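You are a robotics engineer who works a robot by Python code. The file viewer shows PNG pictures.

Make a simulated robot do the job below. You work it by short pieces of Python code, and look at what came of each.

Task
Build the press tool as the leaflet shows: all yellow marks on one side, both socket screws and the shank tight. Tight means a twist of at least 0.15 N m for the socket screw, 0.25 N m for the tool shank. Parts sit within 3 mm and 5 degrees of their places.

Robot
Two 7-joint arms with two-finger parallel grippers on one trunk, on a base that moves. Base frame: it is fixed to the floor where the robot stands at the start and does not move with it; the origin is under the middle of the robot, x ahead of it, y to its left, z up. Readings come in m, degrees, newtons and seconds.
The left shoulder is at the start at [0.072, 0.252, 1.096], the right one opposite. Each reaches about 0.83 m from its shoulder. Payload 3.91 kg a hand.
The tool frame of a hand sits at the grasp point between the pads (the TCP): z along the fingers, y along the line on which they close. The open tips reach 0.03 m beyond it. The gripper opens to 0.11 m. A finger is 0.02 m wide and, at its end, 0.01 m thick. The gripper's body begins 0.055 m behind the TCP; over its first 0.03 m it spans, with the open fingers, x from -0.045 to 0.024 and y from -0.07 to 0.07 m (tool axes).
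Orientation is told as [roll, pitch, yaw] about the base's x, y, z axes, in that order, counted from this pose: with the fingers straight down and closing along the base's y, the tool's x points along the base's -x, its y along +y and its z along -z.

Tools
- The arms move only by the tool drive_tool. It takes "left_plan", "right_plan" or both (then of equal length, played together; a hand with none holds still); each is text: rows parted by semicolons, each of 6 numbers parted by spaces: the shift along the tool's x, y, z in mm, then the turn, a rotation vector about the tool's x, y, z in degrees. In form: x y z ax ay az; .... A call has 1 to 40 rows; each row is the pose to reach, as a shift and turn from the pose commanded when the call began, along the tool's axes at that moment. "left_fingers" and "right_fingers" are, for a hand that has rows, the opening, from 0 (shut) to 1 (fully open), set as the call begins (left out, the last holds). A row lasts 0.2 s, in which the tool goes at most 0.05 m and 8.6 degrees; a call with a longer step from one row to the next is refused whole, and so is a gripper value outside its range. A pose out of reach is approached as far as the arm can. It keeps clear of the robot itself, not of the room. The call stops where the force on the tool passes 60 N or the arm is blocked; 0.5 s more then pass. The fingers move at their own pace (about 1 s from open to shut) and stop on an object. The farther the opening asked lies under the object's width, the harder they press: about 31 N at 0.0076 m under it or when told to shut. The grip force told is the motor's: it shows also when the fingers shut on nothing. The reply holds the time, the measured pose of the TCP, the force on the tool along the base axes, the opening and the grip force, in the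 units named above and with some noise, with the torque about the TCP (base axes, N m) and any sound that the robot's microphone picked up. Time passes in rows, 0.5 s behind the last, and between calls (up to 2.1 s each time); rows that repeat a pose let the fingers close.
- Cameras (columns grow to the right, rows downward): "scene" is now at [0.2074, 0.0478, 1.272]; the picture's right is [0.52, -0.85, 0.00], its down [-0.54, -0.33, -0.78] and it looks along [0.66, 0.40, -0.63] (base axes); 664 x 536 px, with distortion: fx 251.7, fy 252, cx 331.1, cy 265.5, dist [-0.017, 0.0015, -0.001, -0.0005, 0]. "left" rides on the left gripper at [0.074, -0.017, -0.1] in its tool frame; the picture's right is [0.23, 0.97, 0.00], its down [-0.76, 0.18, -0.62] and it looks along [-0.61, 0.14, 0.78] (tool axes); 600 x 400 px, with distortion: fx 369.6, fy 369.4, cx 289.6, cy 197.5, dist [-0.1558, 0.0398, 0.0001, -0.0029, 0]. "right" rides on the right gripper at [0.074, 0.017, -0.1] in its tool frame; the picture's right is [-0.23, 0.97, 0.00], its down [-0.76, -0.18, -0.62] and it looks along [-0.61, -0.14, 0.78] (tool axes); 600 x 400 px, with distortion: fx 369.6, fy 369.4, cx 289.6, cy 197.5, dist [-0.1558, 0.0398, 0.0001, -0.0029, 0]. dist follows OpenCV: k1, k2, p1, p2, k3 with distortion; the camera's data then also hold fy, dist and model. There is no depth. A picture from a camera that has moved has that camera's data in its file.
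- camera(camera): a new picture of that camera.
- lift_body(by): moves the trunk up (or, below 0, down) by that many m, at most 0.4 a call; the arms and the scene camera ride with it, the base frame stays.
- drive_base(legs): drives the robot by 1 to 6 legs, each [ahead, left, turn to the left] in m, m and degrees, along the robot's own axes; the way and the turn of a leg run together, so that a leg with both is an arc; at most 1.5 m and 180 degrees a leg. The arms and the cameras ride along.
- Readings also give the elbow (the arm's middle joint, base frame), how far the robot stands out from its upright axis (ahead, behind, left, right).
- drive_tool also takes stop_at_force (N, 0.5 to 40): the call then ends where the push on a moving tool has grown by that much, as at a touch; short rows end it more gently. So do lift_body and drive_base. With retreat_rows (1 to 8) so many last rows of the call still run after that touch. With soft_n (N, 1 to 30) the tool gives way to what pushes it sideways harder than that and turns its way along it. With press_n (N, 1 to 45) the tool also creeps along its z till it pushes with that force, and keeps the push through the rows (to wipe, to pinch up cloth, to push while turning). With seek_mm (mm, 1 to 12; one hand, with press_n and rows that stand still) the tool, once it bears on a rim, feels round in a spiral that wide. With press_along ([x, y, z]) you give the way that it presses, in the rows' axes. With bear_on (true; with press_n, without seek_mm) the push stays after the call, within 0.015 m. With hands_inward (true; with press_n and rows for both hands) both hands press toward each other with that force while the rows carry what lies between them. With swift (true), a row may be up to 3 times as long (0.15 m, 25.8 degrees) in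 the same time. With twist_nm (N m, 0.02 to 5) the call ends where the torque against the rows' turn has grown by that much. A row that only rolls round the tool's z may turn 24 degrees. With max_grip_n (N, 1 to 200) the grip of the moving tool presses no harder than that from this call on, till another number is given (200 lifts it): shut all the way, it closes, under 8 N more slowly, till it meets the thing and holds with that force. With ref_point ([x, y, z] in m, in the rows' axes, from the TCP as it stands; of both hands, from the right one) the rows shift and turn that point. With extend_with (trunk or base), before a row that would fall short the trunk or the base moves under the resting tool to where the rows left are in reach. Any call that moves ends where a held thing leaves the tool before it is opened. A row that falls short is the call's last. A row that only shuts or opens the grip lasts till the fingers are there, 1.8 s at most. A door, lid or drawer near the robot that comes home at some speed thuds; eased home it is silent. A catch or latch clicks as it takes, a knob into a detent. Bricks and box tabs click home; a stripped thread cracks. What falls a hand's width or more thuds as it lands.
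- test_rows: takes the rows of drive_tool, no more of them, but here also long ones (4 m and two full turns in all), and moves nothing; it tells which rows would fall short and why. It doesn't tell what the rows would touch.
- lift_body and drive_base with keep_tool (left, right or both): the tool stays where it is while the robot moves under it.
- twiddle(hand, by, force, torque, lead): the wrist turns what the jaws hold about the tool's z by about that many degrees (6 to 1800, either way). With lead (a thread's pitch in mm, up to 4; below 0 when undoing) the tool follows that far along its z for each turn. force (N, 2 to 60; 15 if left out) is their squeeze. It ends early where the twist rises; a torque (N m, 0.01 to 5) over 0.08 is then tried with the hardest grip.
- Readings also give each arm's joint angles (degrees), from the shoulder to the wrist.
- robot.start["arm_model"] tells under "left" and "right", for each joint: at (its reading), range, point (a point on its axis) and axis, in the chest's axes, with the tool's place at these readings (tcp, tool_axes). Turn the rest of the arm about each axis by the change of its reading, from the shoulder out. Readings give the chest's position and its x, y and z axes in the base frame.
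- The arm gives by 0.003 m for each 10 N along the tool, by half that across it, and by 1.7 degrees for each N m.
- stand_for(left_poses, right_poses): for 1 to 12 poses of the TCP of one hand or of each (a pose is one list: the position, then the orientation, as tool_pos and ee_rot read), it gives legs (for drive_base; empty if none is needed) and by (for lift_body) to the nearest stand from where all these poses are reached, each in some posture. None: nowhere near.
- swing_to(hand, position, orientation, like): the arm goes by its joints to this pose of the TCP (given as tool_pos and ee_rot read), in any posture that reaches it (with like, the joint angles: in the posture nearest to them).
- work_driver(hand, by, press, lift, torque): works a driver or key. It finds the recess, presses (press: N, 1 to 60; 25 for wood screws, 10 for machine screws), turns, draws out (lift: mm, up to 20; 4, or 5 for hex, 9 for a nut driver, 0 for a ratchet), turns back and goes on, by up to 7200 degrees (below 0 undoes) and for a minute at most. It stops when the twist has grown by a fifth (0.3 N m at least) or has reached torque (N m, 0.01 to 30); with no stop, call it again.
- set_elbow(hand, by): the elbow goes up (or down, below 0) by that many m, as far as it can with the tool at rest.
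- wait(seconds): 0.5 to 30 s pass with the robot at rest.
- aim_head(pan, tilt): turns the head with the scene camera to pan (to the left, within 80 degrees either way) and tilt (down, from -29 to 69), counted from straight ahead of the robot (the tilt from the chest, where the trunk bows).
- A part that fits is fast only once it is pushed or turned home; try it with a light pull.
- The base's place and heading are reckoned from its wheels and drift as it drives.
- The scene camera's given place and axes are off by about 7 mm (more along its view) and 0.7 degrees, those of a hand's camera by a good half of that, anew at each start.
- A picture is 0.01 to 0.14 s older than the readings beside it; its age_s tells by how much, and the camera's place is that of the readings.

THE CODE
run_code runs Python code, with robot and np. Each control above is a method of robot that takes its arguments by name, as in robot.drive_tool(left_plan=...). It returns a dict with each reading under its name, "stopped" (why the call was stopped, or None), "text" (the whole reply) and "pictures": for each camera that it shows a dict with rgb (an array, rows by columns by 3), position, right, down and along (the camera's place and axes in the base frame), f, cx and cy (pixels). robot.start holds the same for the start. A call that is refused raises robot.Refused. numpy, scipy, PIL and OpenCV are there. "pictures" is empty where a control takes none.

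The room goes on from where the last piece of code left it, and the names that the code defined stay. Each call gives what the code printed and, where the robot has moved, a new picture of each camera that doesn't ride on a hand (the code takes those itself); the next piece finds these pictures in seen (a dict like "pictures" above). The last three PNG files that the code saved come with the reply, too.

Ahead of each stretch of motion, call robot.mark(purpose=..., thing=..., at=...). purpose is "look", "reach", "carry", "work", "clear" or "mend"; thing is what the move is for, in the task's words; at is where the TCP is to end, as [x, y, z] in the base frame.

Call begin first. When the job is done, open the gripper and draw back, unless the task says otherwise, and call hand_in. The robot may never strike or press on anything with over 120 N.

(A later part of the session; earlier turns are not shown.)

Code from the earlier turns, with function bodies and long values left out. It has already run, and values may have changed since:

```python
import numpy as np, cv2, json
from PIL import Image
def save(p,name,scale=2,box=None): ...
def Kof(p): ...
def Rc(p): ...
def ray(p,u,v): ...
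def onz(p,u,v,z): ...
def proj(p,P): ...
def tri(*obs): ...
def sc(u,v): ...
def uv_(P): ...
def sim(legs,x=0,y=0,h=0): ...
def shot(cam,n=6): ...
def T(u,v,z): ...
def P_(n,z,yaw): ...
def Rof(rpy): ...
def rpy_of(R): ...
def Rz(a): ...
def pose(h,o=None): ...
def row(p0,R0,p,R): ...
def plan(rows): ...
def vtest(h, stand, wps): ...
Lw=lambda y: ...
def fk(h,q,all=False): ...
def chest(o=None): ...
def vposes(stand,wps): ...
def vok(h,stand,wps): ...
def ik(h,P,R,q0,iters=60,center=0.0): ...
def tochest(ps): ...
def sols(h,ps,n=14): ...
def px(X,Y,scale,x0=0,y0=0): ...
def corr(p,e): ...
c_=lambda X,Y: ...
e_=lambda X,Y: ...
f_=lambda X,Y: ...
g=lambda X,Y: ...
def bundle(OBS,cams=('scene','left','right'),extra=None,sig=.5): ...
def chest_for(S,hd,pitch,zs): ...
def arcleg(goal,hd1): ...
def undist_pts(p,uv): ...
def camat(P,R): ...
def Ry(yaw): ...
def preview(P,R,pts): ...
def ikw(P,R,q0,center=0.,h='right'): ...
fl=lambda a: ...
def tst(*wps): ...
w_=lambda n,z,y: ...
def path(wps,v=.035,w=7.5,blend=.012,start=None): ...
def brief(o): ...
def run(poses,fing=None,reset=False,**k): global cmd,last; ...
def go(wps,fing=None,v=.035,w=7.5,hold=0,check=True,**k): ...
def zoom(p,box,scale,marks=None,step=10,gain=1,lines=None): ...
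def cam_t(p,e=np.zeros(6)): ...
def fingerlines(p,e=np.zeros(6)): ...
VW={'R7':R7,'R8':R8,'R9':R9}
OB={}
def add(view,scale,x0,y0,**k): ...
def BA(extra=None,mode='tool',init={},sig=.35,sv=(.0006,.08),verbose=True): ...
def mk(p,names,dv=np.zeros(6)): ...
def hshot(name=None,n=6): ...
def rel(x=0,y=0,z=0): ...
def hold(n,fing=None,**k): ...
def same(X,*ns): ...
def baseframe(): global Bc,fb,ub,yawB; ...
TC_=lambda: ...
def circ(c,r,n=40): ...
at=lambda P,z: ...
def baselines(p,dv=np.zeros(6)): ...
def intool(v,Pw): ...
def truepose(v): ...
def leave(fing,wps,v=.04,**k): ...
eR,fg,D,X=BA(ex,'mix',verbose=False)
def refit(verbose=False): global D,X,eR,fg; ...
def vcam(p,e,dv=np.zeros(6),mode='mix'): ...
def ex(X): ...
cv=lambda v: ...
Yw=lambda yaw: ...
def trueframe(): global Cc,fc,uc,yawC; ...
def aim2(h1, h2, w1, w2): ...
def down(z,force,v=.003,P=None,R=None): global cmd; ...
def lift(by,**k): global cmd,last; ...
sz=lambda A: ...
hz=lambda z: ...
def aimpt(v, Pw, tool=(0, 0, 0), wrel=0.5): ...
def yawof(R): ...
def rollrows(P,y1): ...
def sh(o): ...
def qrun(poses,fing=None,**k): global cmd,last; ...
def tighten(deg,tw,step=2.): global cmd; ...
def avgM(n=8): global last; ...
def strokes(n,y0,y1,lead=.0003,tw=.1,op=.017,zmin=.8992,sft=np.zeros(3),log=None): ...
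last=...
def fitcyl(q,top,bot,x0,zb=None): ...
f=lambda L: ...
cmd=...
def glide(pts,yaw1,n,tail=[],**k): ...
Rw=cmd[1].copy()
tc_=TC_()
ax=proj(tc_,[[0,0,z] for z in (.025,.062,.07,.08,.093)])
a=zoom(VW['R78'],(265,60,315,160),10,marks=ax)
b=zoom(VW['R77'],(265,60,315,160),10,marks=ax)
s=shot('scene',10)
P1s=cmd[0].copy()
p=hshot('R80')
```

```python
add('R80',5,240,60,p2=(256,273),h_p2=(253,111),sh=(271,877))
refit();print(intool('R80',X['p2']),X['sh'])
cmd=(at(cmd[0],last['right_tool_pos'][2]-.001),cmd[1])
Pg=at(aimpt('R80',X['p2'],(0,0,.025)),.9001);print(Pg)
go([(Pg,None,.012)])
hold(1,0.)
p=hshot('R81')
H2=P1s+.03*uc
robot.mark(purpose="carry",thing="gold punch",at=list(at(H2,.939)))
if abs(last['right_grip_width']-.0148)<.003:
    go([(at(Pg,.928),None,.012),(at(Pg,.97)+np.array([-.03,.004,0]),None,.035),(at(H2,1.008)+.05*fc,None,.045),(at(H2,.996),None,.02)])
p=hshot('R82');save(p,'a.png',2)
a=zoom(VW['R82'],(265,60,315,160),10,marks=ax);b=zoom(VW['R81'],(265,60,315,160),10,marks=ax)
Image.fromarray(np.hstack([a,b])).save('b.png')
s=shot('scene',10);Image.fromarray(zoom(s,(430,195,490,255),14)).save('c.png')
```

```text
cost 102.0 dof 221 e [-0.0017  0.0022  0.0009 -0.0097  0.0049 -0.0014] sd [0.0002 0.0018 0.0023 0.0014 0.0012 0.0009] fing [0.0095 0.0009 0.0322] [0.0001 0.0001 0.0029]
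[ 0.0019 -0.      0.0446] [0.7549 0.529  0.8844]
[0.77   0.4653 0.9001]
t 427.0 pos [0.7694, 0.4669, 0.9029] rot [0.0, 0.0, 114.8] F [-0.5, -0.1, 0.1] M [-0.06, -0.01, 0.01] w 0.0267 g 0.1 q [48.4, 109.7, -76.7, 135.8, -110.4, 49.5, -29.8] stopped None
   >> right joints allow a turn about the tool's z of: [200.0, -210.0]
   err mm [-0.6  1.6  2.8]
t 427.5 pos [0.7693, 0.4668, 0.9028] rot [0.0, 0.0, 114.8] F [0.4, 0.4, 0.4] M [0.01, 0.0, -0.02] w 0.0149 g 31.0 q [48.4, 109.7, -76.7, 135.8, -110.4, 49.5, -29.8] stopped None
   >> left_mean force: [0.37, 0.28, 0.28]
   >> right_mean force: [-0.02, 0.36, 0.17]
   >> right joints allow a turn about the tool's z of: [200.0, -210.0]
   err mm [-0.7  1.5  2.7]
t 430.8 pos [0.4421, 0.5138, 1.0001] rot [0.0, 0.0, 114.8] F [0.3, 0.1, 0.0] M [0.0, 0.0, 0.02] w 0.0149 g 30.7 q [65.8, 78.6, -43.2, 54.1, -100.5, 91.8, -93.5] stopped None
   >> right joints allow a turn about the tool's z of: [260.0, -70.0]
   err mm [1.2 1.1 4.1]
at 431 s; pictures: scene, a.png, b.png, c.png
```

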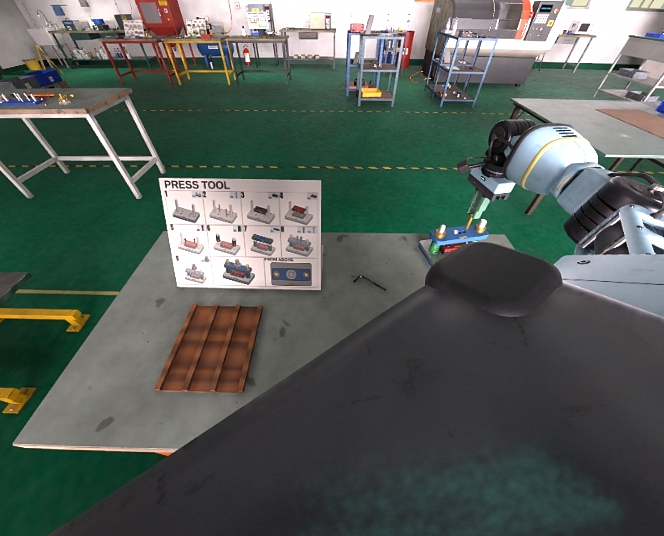

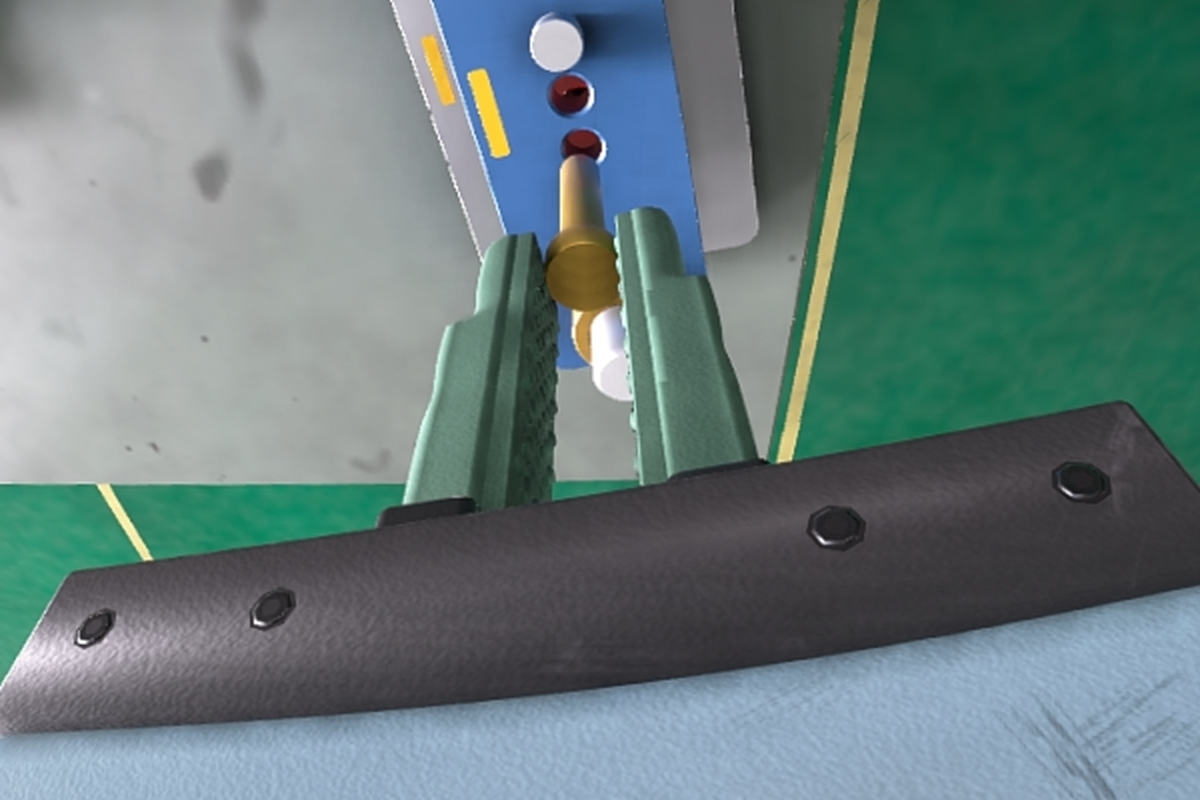

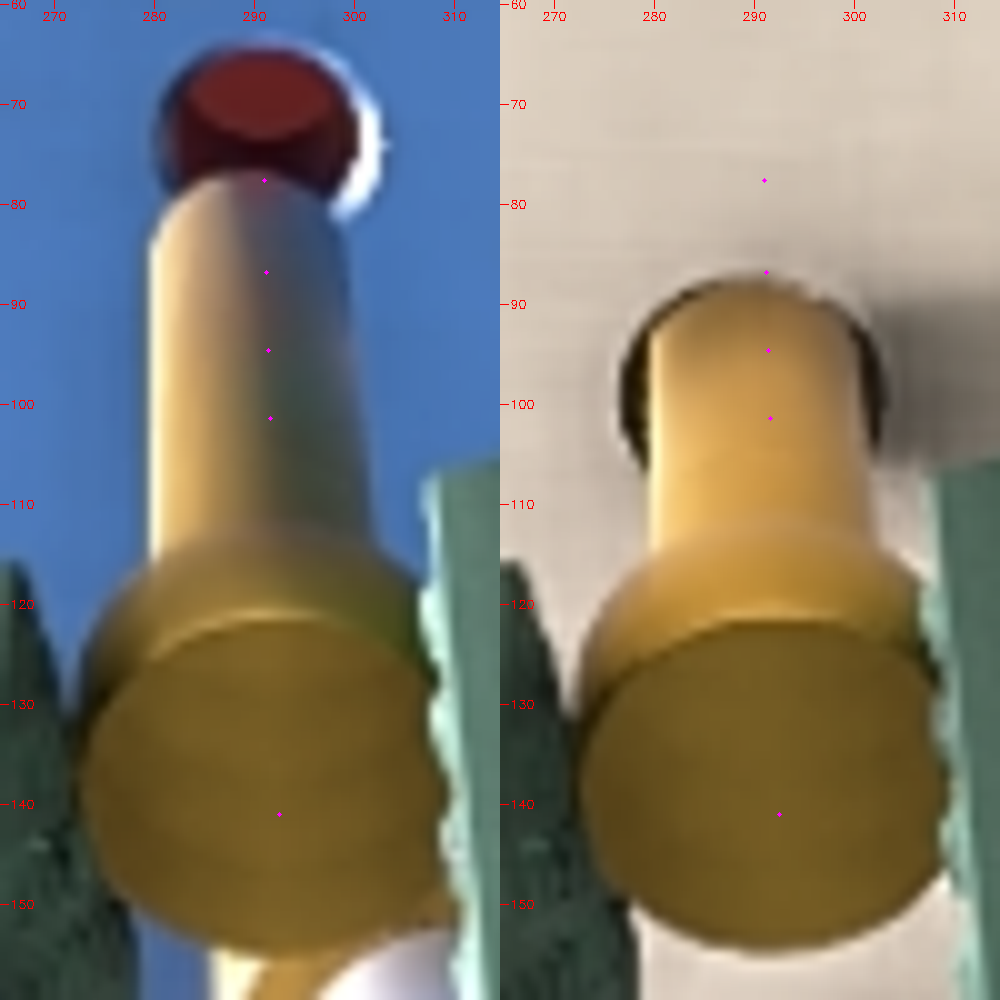

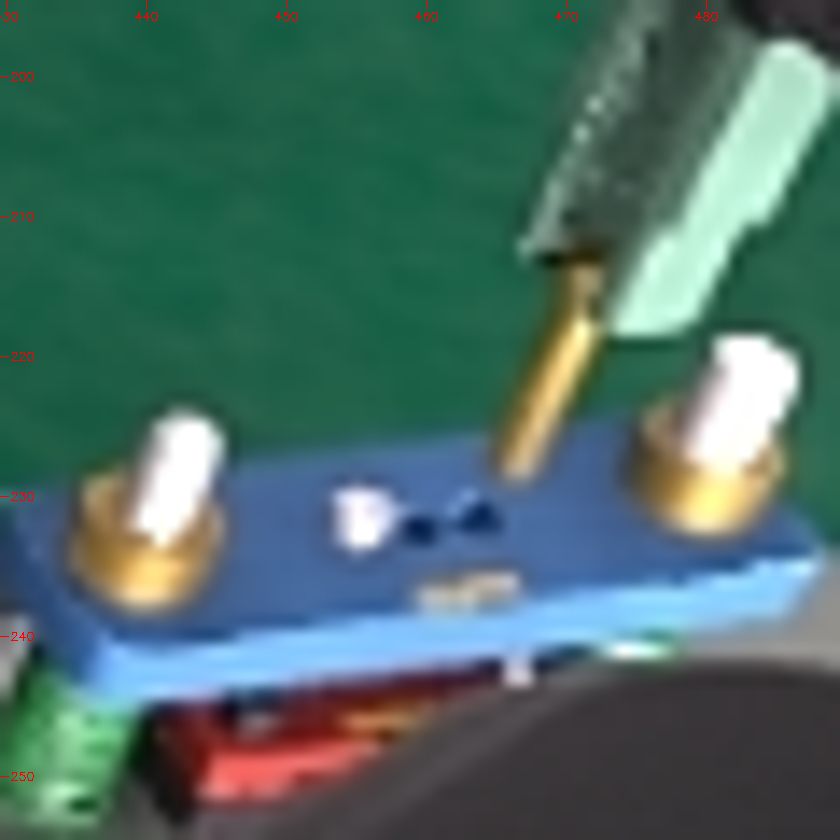

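```python
Pn=cmd[0]+np.array([-.0007,-.0011,0])
go([(at(Pn,.988),None,.004),(at(Pn,.9325),None,.004)],stop_at_force=5)
print(cmd[0])
p=hshot('R83');save(p,'a.png',2)
s=shot('scene',10);Image.fromarray(zoom(s,(430,195,490,255),14)).save('b.png')
```

```text
t 434.8 pos [0.4405, 0.5123, 0.9389] rot [-0.2, 0.0, 114.9] F [2.6, 0.0, -0.2] M [0.03, -0.06, -0.01] w 0.0149 g 31.3 q [60.1, 75.4, -44.6, 50.1, -98.7, 84.2, -95.0] stopped stopped in row 17 (right hand): the force on the tool changed by as much as was asked; the commanded pose now lies on the row's line, as far along as the tool got
   >> right joints allow a turn about the tool's z of: [260.0, -70.0]
   >> stopped in row 17 (right hand): the force on the tool changed by as much as was asked; the commanded pose now lies on the row's line, as far along as the tool got
[0.4405 0.5123 0.9389]
at 435 s; pictures: scene, a.png, b.png
```

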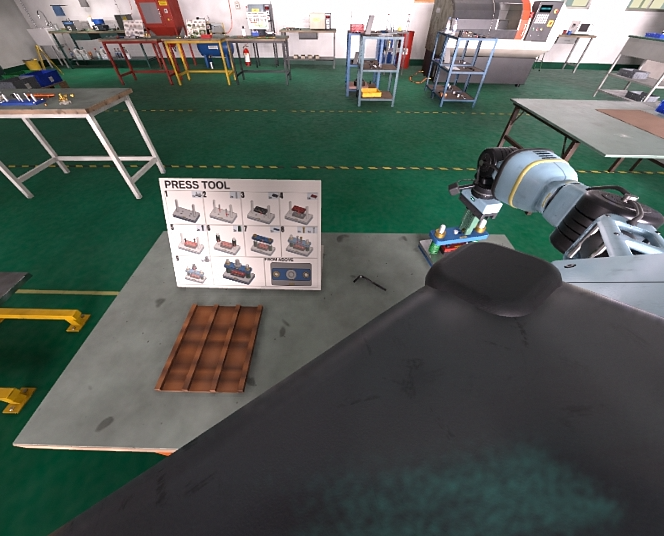

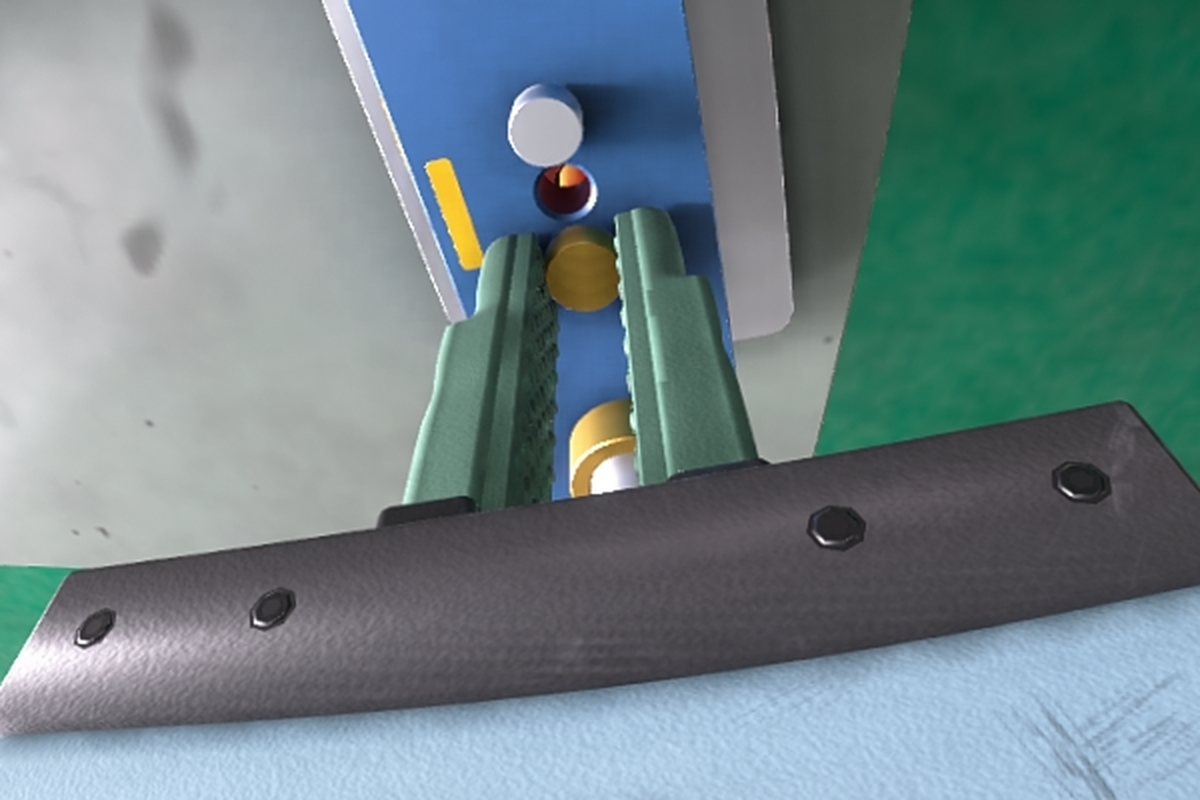

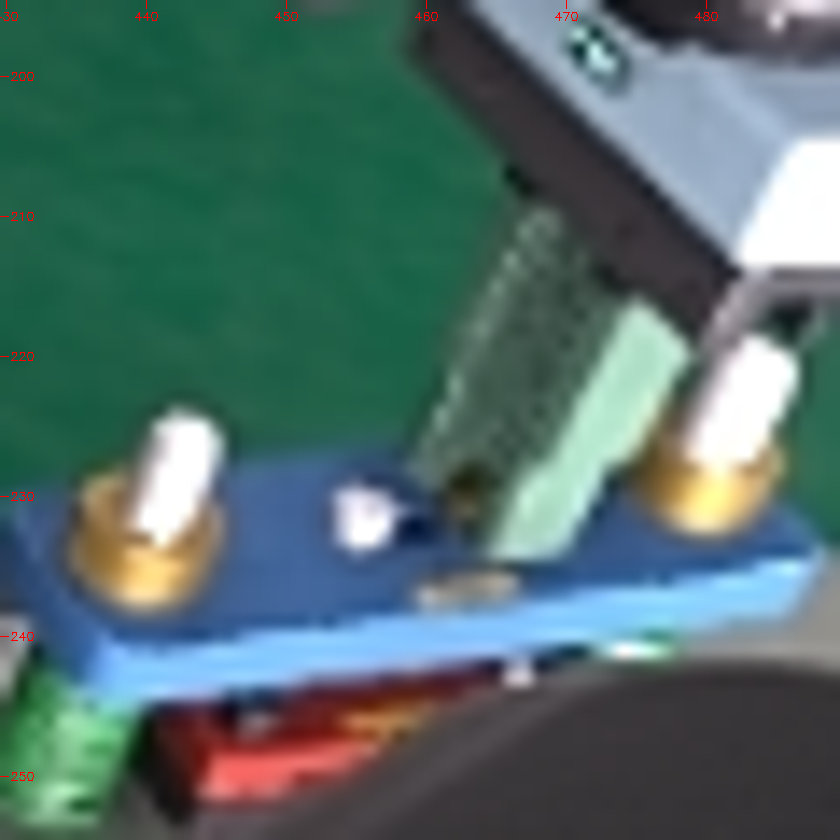

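```python
P2s=pose('right')[0]
cmd=(np.array([.4404,.5127,.9362]),Rw)
robot.mark(purpose="reach",thing="tool shank",at=list(at(X['sh'],.874)))
leave(.062,[(at(cmd[0],.965),None,.02),(at(cmd[0],.982)+.05*fc,None,.035),(at(X['sh'],.965)+np.array([-.03,0,0]),None,.045),(at(X['sh'],.93),None,.025)])
p=hshot('R84');save(p,'a.png',2)
Image.fromarray(zoom(VW['R84'],(230,35,350,155),8,marks=mk(VW['R84'],['sh']))).save('b.png')
s=shot('scene',10);Image.fromarray(zoom(s,(420,205,490,265),14)).save('c.png')
```

```text
t 438.4 pos [0.7547, 0.5273, 0.934] rot [0.2, 0.0, 114.7] F [1.0, 0.6, 0.4] M [0.03, 0.02, -0.01] w 0.0619 g 0.0 q [43.6, 122.7, -77.5, 133.8, -98.3, 38.8, -46.9] stopped None
   >> right joints allow a turn about the tool's z of: [220.0, -200.0]
   err mm [-0.2 -1.7  4. ]
at 438 s; pictures: scene, a.png, b.png, c.png
```

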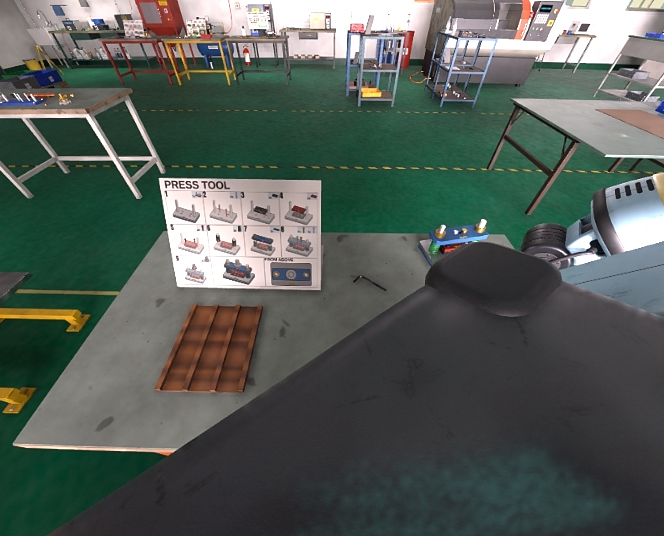

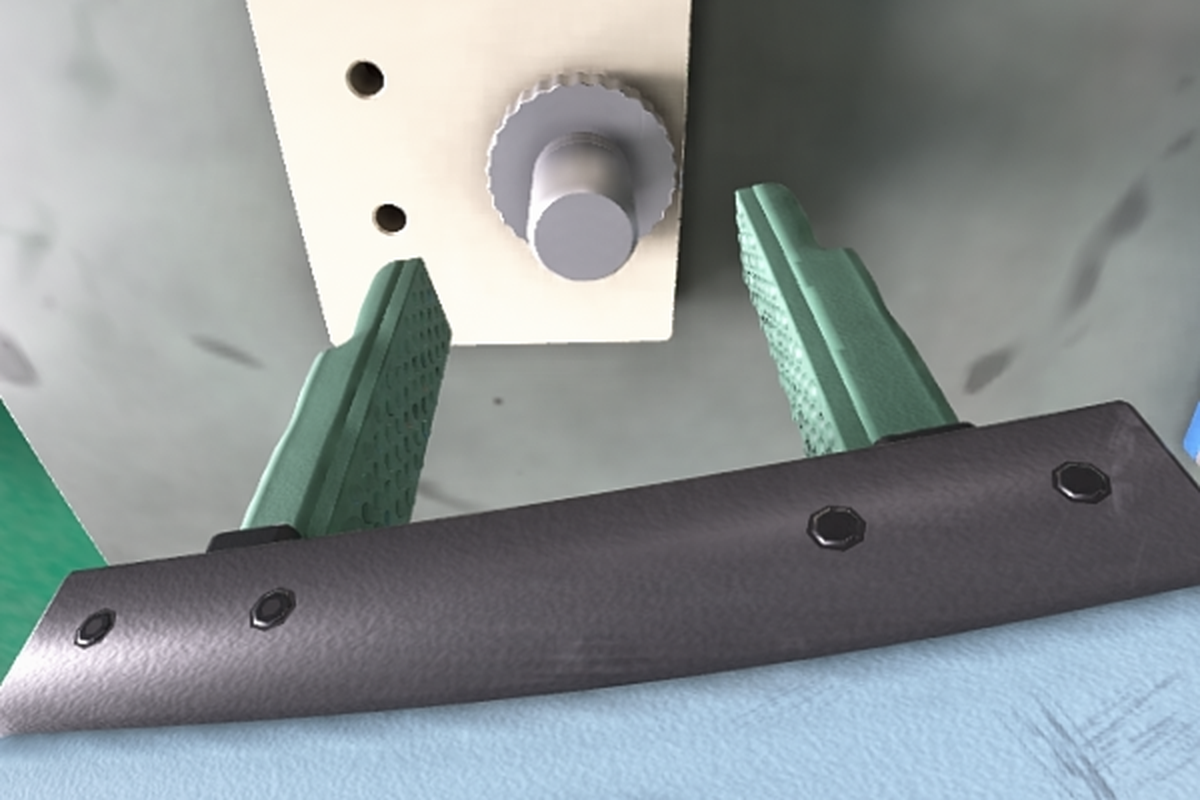

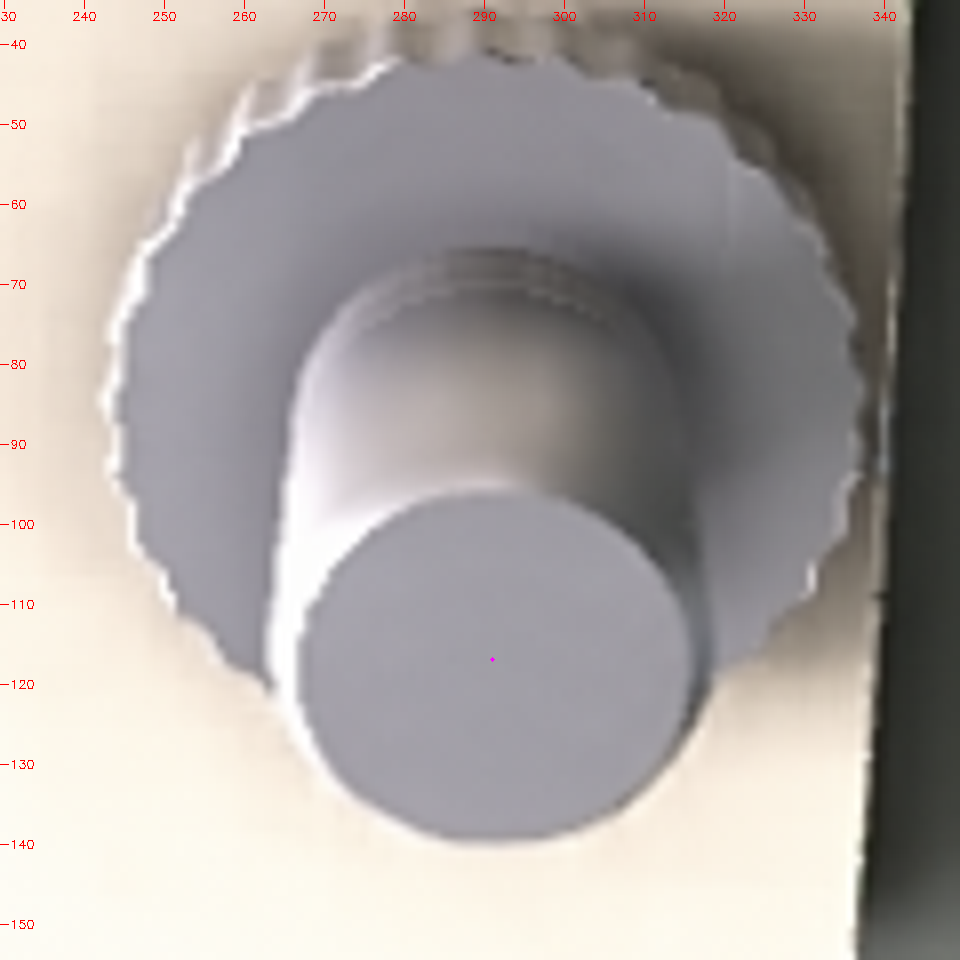

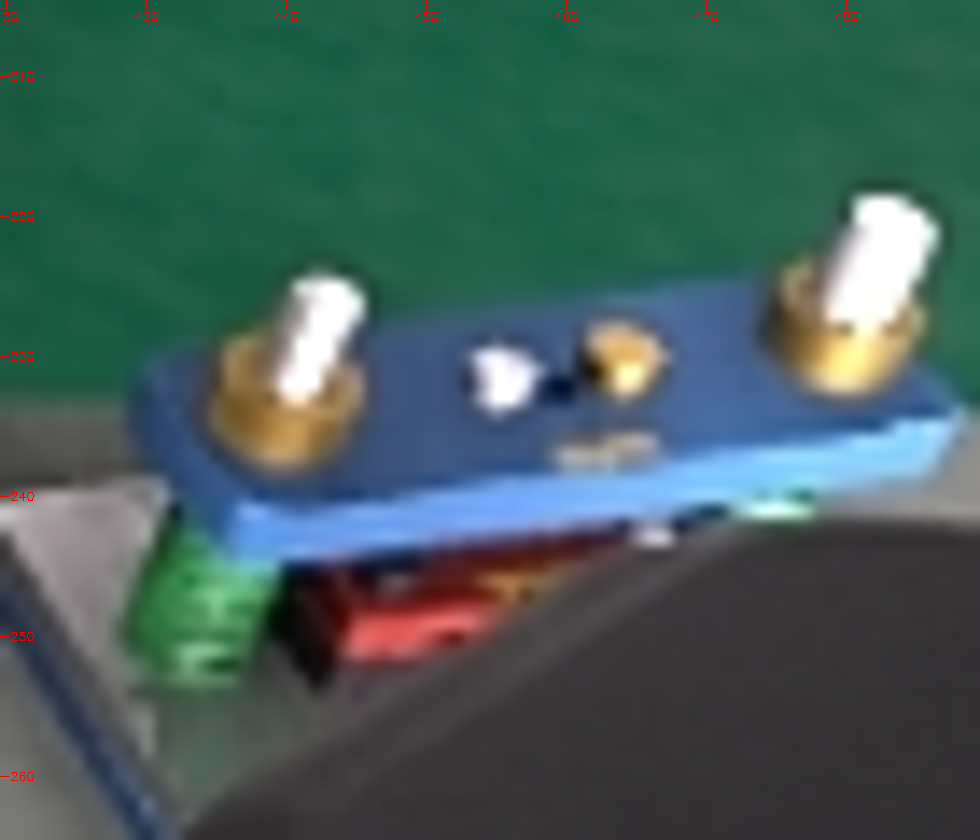

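```python
add('R84',8,230,35,sh=(495,667));refit()
print(X['sh'],intool('R84',X['sh']))
ims=[]
for v,box in (('R84',(230,25,350,155)),('R80',(240,130,360,260))):
    c=cv(v)
    ls=[proj(c,circ(at(X['sh'],z),r)) for z,r in [(.8844,.011),(.851,.024),(.843,.024),(.851,.0122)]]
    ims.append(zoom(VW[v],box,6,lines=ls))
Image.fromarray(np.hstack(ims)).save('a.png')
```

```text
cost 102.5 dof 223 e [-0.0017  0.0023  0.0008 -0.0097  0.0049 -0.0014] sd [0.0002 0.0018 0.0023 0.0014 0.0012 0.0009] fing [0.0095 0.0009 0.0322] [0.0001 0.0001 0.0029]
[0.7548 0.5292 0.8844] [-0.002  -0.0006  0.049 ]
at 438 s; pictures: a.png
```

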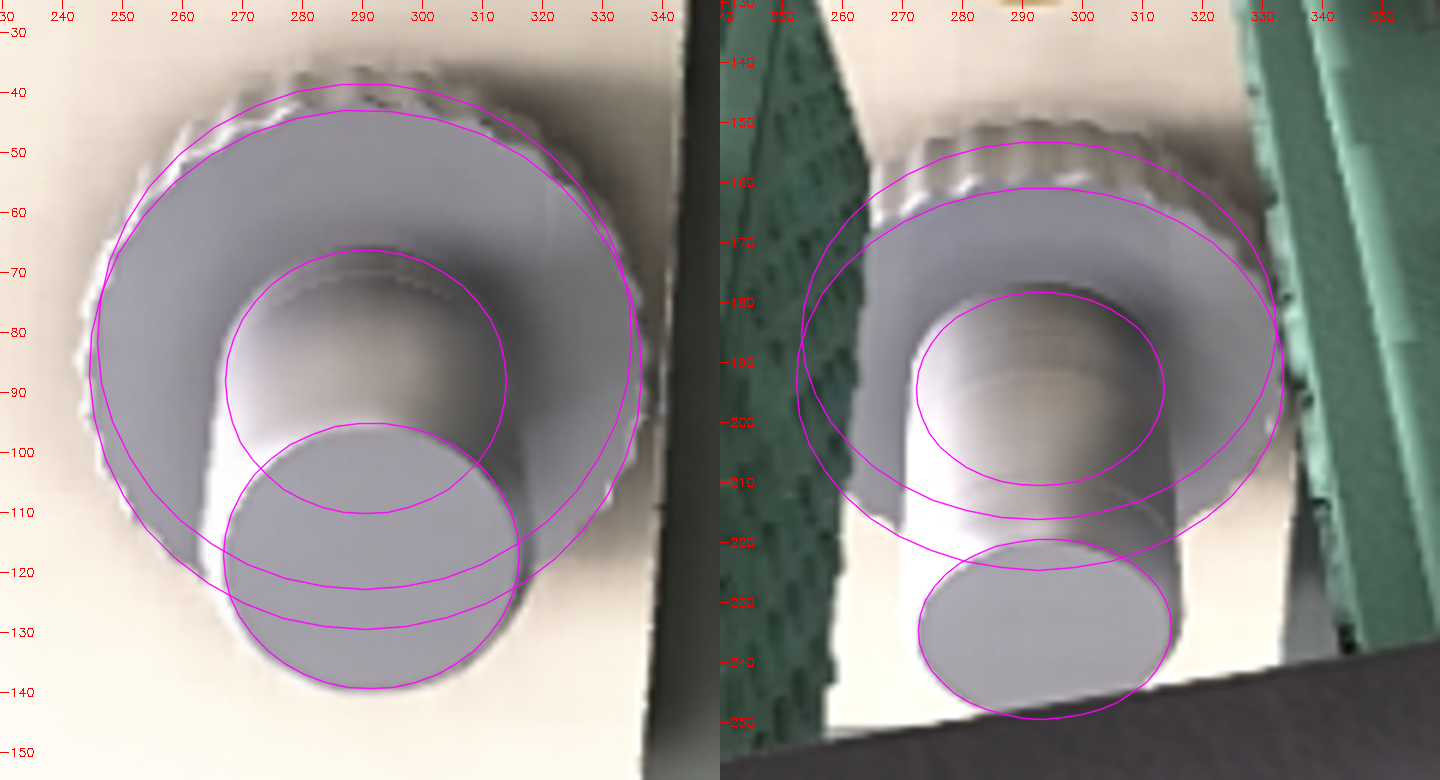

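```python
cmd=(np.array([.7547,.5277,.9332]),Rw)
Pg=at(X['sh'],.8735)
go([(at(Pg,.885),None,.02),(Pg,None,.008)])
p=hshot('R85')
assert np.linalg.norm(last['right_force'])<4
hold(1,0.)
p=hshot('R86');save(p,'b.png',2)
HC=np.array([.4476,.4983,.905])
robot.mark(purpose="carry",thing="tool shank",at=list(at(HC,.955)))
if abs(last['right_grip_width']-.049)<.004:
    go([(at(Pg,.902),None,.012),(at(Pg,.95)+np.array([-.03,0,0]),None,.035),(at(HC,.99)+.06*fc,None,.045),(at(HC,.975),None,.02)])
p=hshot('R87');save(p,'a.png',2)
s=shot('scene',10);Image.fromarray(zoom(s,(430,195,490,255),14)).save('c.png')
```

```text
t 439.6 pos [0.7543, 0.5309, 0.8748] rot [0.2, -0.1, 114.9] F [-0.8, -0.6, 0.6] M [0.04, -0.02, -0.01] w 0.0619 g 0.0 q [41.7, 113.3, -82.9, 128.4, -110.1, 35.0, -38.6] stopped None
   >> right joints allow a turn about the tool's z of: [220.0, -200.0]
   err mm [-0.5  1.7  1.3]
t 440.7 pos [0.7546, 0.531, 0.8749] rot [0.2, -0.1, 114.9] F [1.0, 0.0, 0.4] M [-0.01, -0.02, 0.02] w 0.0484 g 30.6 q [41.7, 113.4, -82.9, 128.4, -110.2, 35.0, -38.5] stopped None
   >> left_mean force: [0.19, -0.19, -0.1]
   >> right_mean force: [0.38, 0.29, 0.25]
   >> right joints allow a turn about the tool's z of: [220.0, -200.0]
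   err mm [-0.2  1.8  1.4]
t 444.0 pos [0.446, 0.4995, 0.9741] rot [0.1, -0.1, 114.9] F [-0.5, -0.6, -3.7] M [-0.01, -0.02, 0.02] w 0.0484 g 31.7 q [58.5, 77.3, -37.9, 56.7, -100.9, 89.4, -90.9] stopped None
   >> right joints allow a turn about the tool's z of: [260.0, -80.0]
   err mm [-1.6  1.2 -0.9]
at 444 s; pictures: scene, b.png, a.png, c.png
```

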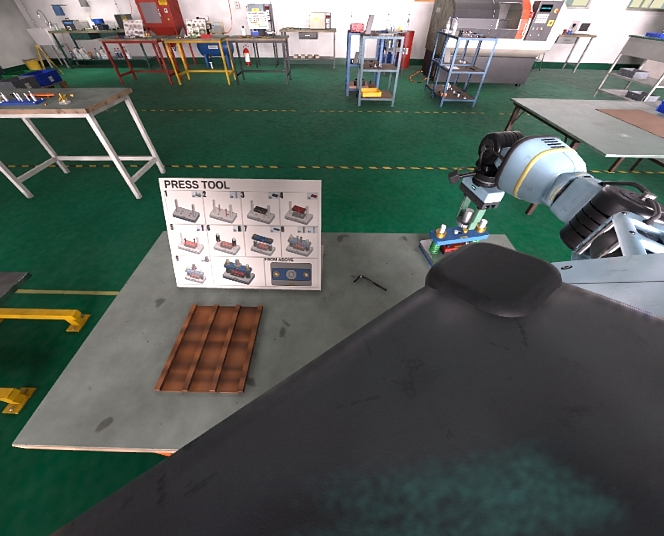

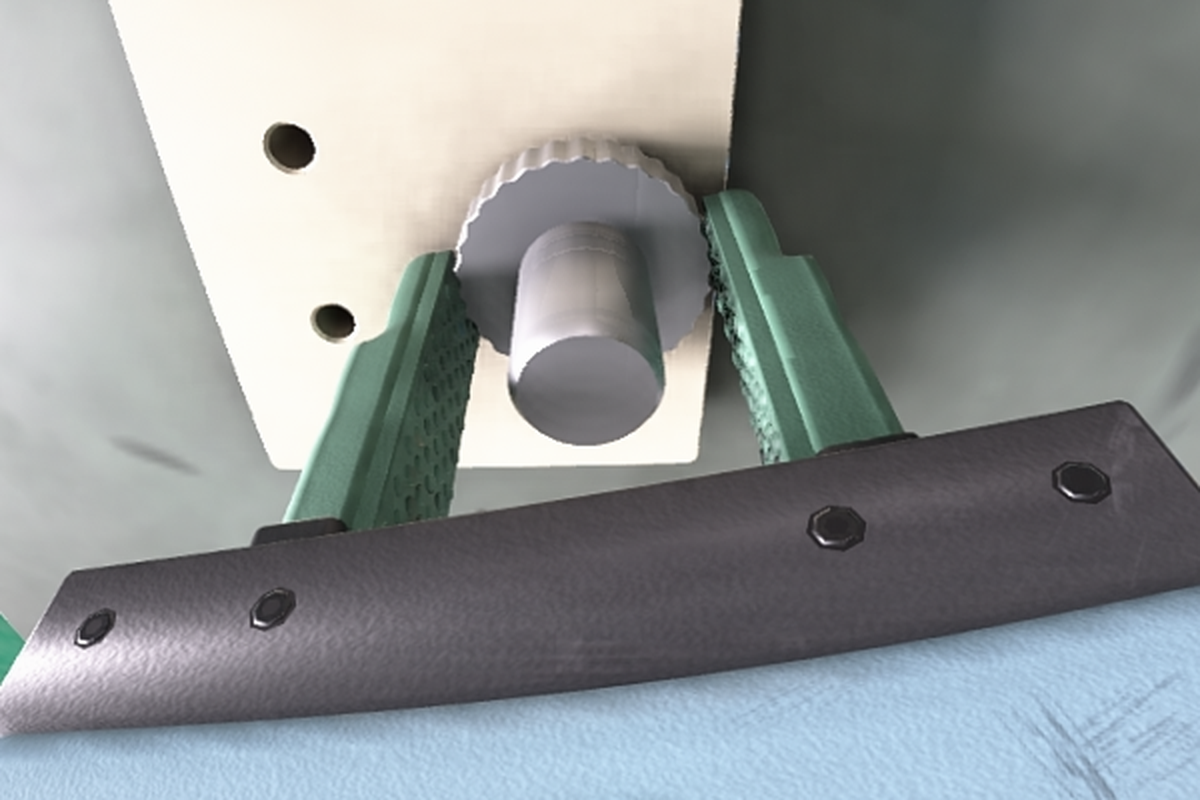

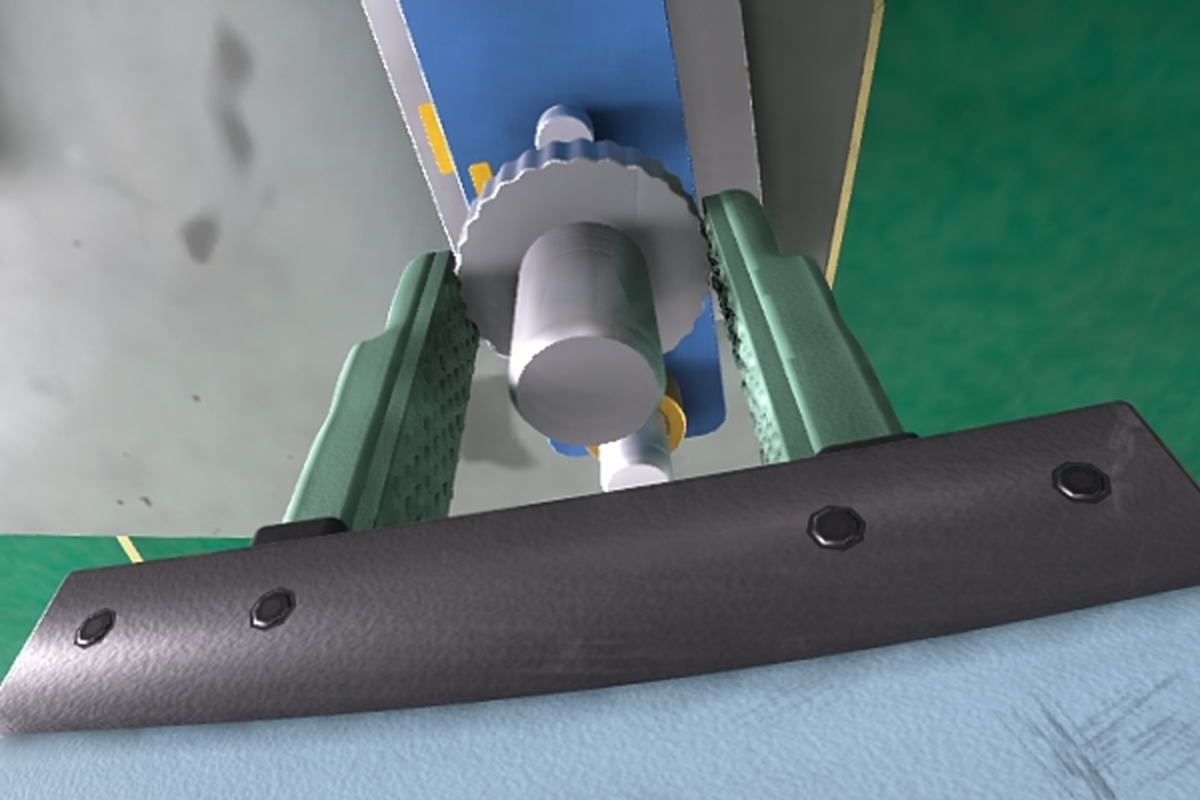

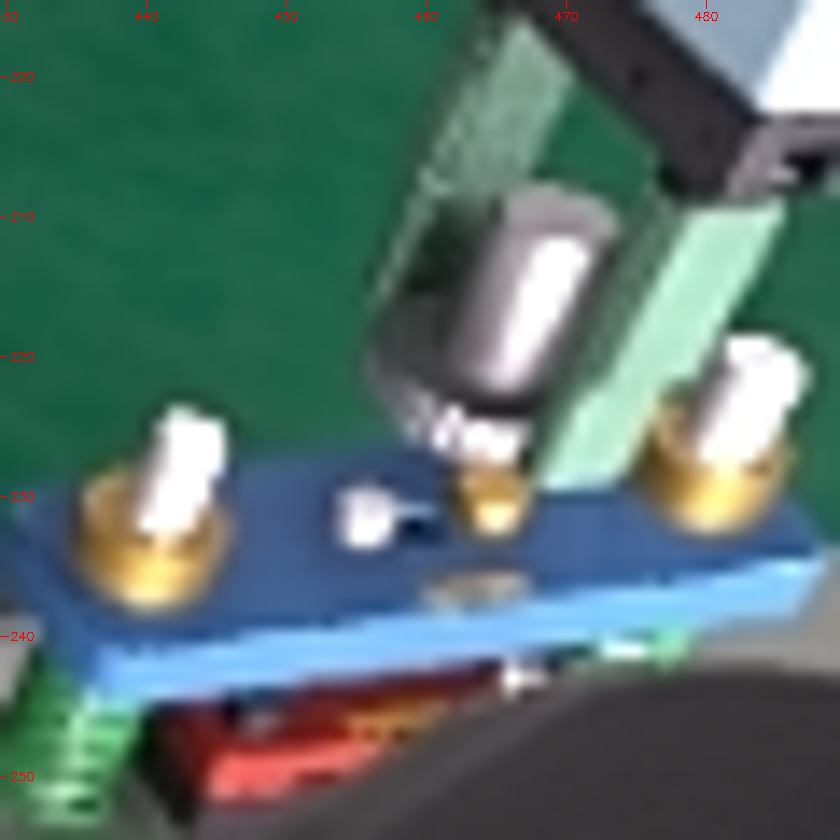

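```python
from scipy.ndimage import center_of_mass
def ycen(v,box):
    im=VW[v]['rgb'].astype(float)[box[1]:box[3],box[0]:box[2]]
    w=np.clip((im[...,0]-im[...,2]-40)/100,0,1)
    y,x=center_of_mass(w);return (box[0]+x,box[1]+y)
print(ycen('R75',(208,45,235,90)),ycen('R87',(204,45,231,91)))
print(mk(VW['R75'],['ym','k5','k7']),mk(VW['R87'],['ym','k5','k7']))
OB['ym']['R75']=ycen('R75',(208,45,235,90));OB['ym']['R87']=ycen('R87',(204,45,231,91))
OB['ym']['R78']=ycen('R78',(218,58,243,97));OB['ym']['R82']=ycen('R82',(207,14,231,56))
add('R75',10,260,45,t1=(271,197),tc=(344,483),t2=(408,752))
add('R78',10,265,60,t1=(256,178));add('R82',10,265,60,t2=(270,145))
Image.fromarray(np.hstack([zoom(VW['R82'],(260,0,310,70),9),zoom(VW['R83'],(250,40,305,110),9),zoom(VW['R87'],(260,40,310,110),9)])).save('a.png')
Image.fromarray(np.hstack([zoom(VW['R86'],(248,155,338,230),7),zoom(VW['R87'],(248,155,338,230),7)])).save('b.png')
```

```text
(np.float64(221.762977084078), np.float64(67.72679613964019)) (np.float64(217.38684759916492), np.float64(68.74463465553237))
[[222.1063  69.8482]
 [380.4582 -63.0555]
 [404.2393 160.1424]] [[216.9932  69.0928]
 [376.6843 -65.2084]
 [401.3462 160.0757]]
at 444 s; pictures: a.png, b.png
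```

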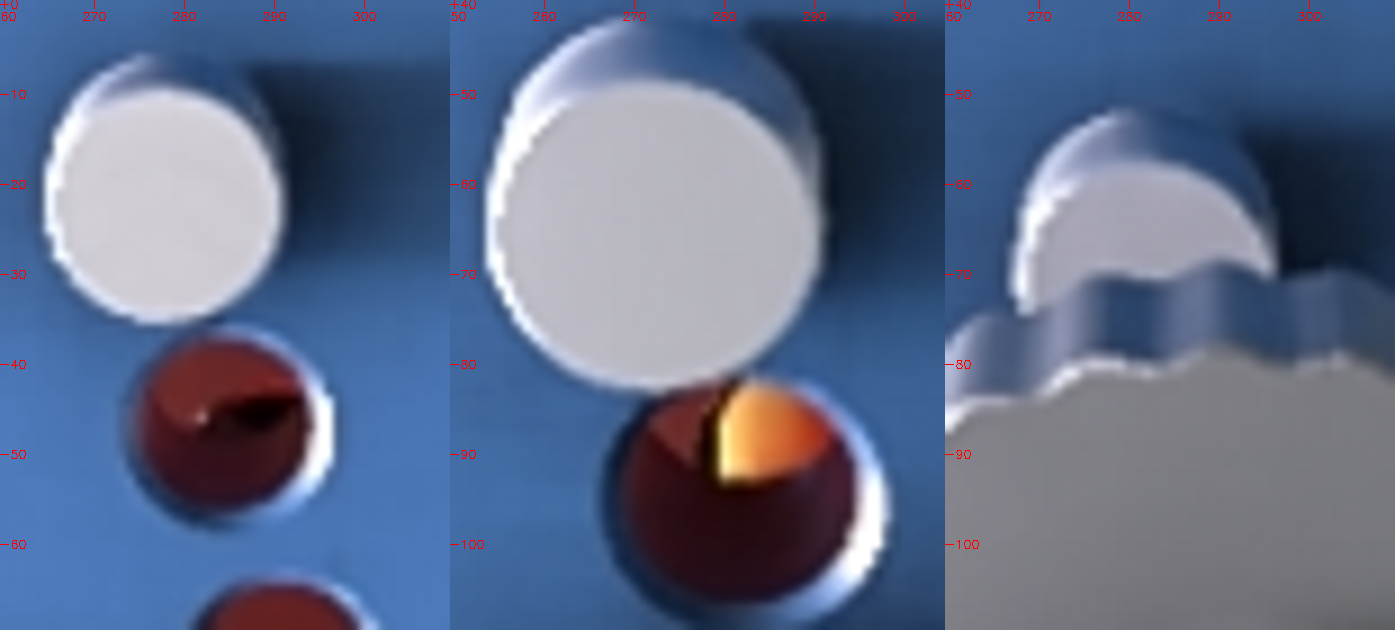

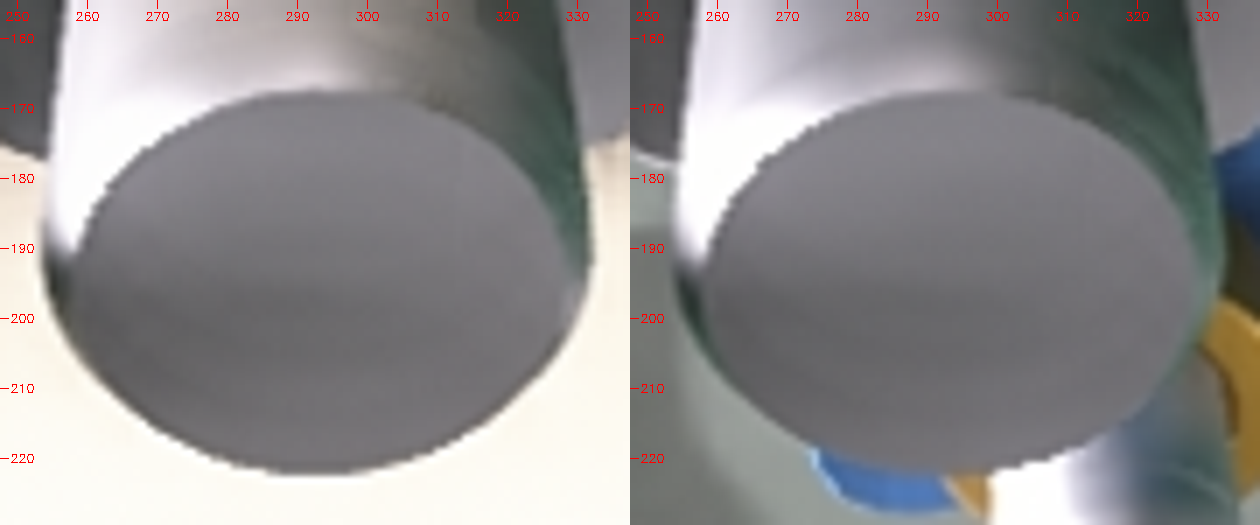

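```python
add('R82',9,260,0,p1s=(166,205),tc=(229,428))
add('R83',9,250,40,p1s=(657-450,235),tc=(745-450,505))
add('R87',9,260,40,p1s=(1148-945,281))
refit()
print([X[n].round(4) for n in ('t1','tc','t2','p1s')])
print('hole in tool',intool('R87',X['tc'])*1000, D['R87'][:3]*1000)
c=vcam(VW['R86'],eR);u_,v_=px(320,282,7,248,155)
Pt=onz(c,u_,v_+1.6,.8844);so=c['tool'][1].T@(Pt-c['tool'][0]);print('stem top in tool',so*1000, intool('R86',X['sh'])*1000,intool('R86',at(X['sh'],.822))*1000)
e_=proj(c,circ(Pt,.011,200));print((e_.min(0)+e_.max(0))/2,(u_,v_))
print(cmd[0],pose('right')[0])
```

```text
cost 108.5 dof 239 e [-0.0017  0.0022  0.0008 -0.0098  0.0051 -0.0016] sd [0.0002 0.0018 0.0023 0.0014 0.0012 0.0009] fing [0.0095 0.0009 0.0322] [0.0001 0.0001 0.0029]
[array([0.4538, 0.485 , 0.9067]), array([0.4474, 0.4989, 0.9053]), array([0.441 , 0.5128, 0.905 ]), array([0.4535, 0.4856, 0.912 ])]
hole in tool [ 0.807  -0.9489 69.0127] [ 0.3347  0.0929 -0.0207]
stem top in tool [  0.5719  -0.0348 -10.2467] [  1.7183   0.4805 -10.2115] [ 1.8271  0.2628 52.1527]
[293.2308 194.8399] (293.2857142857143, 194.85714285714286)
[0.4476 0.4983 0.975 ] [0.446  0.4995 0.9741]
at 444 s; pictures: none, as the robot has not moved
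```

```python
Pn=cmd[0]+np.array([.0006,.0003,0])
go([(at(Pn,.968),None,.004),(at(Pn,.944),None,.0025)],stop_at_force=5)
print(Pn,cmd[0])
p=hshot('R88');save(p,'a.png',2)
s=shot('scene',10);Image.fromarray(zoom(s,(430,195,490,255),14)).save('c.png')
```

```text
t 446.6 pos [0.4467, 0.5007, 0.9537] rot [0.1, -0.2, 114.8] F [0.4, 0.7, -2.1] M [0.01, -0.01, -0.04] w 0.0484 g 30.5 q [56.2, 76.6, -38.5, 56.0, -100.0, 86.5, -91.0] stopped stopped in row 11 (right hand): the force on the tool changed by as much as was asked; the commanded pose now lies on the row's line, as far along as the tool got
   >> right joints allow a turn about the tool's z of: [260.0, -80.0]
   >> stopped in row 11 (right hand): the force on the tool changed by as much as was asked; the commanded pose now lies on the row's line, as far along as the tool got
[0.4482 0.4986 0.975 ] [0.4467 0.5007 0.9537]
at 447 s; pictures: scene, a.png, c.png
```

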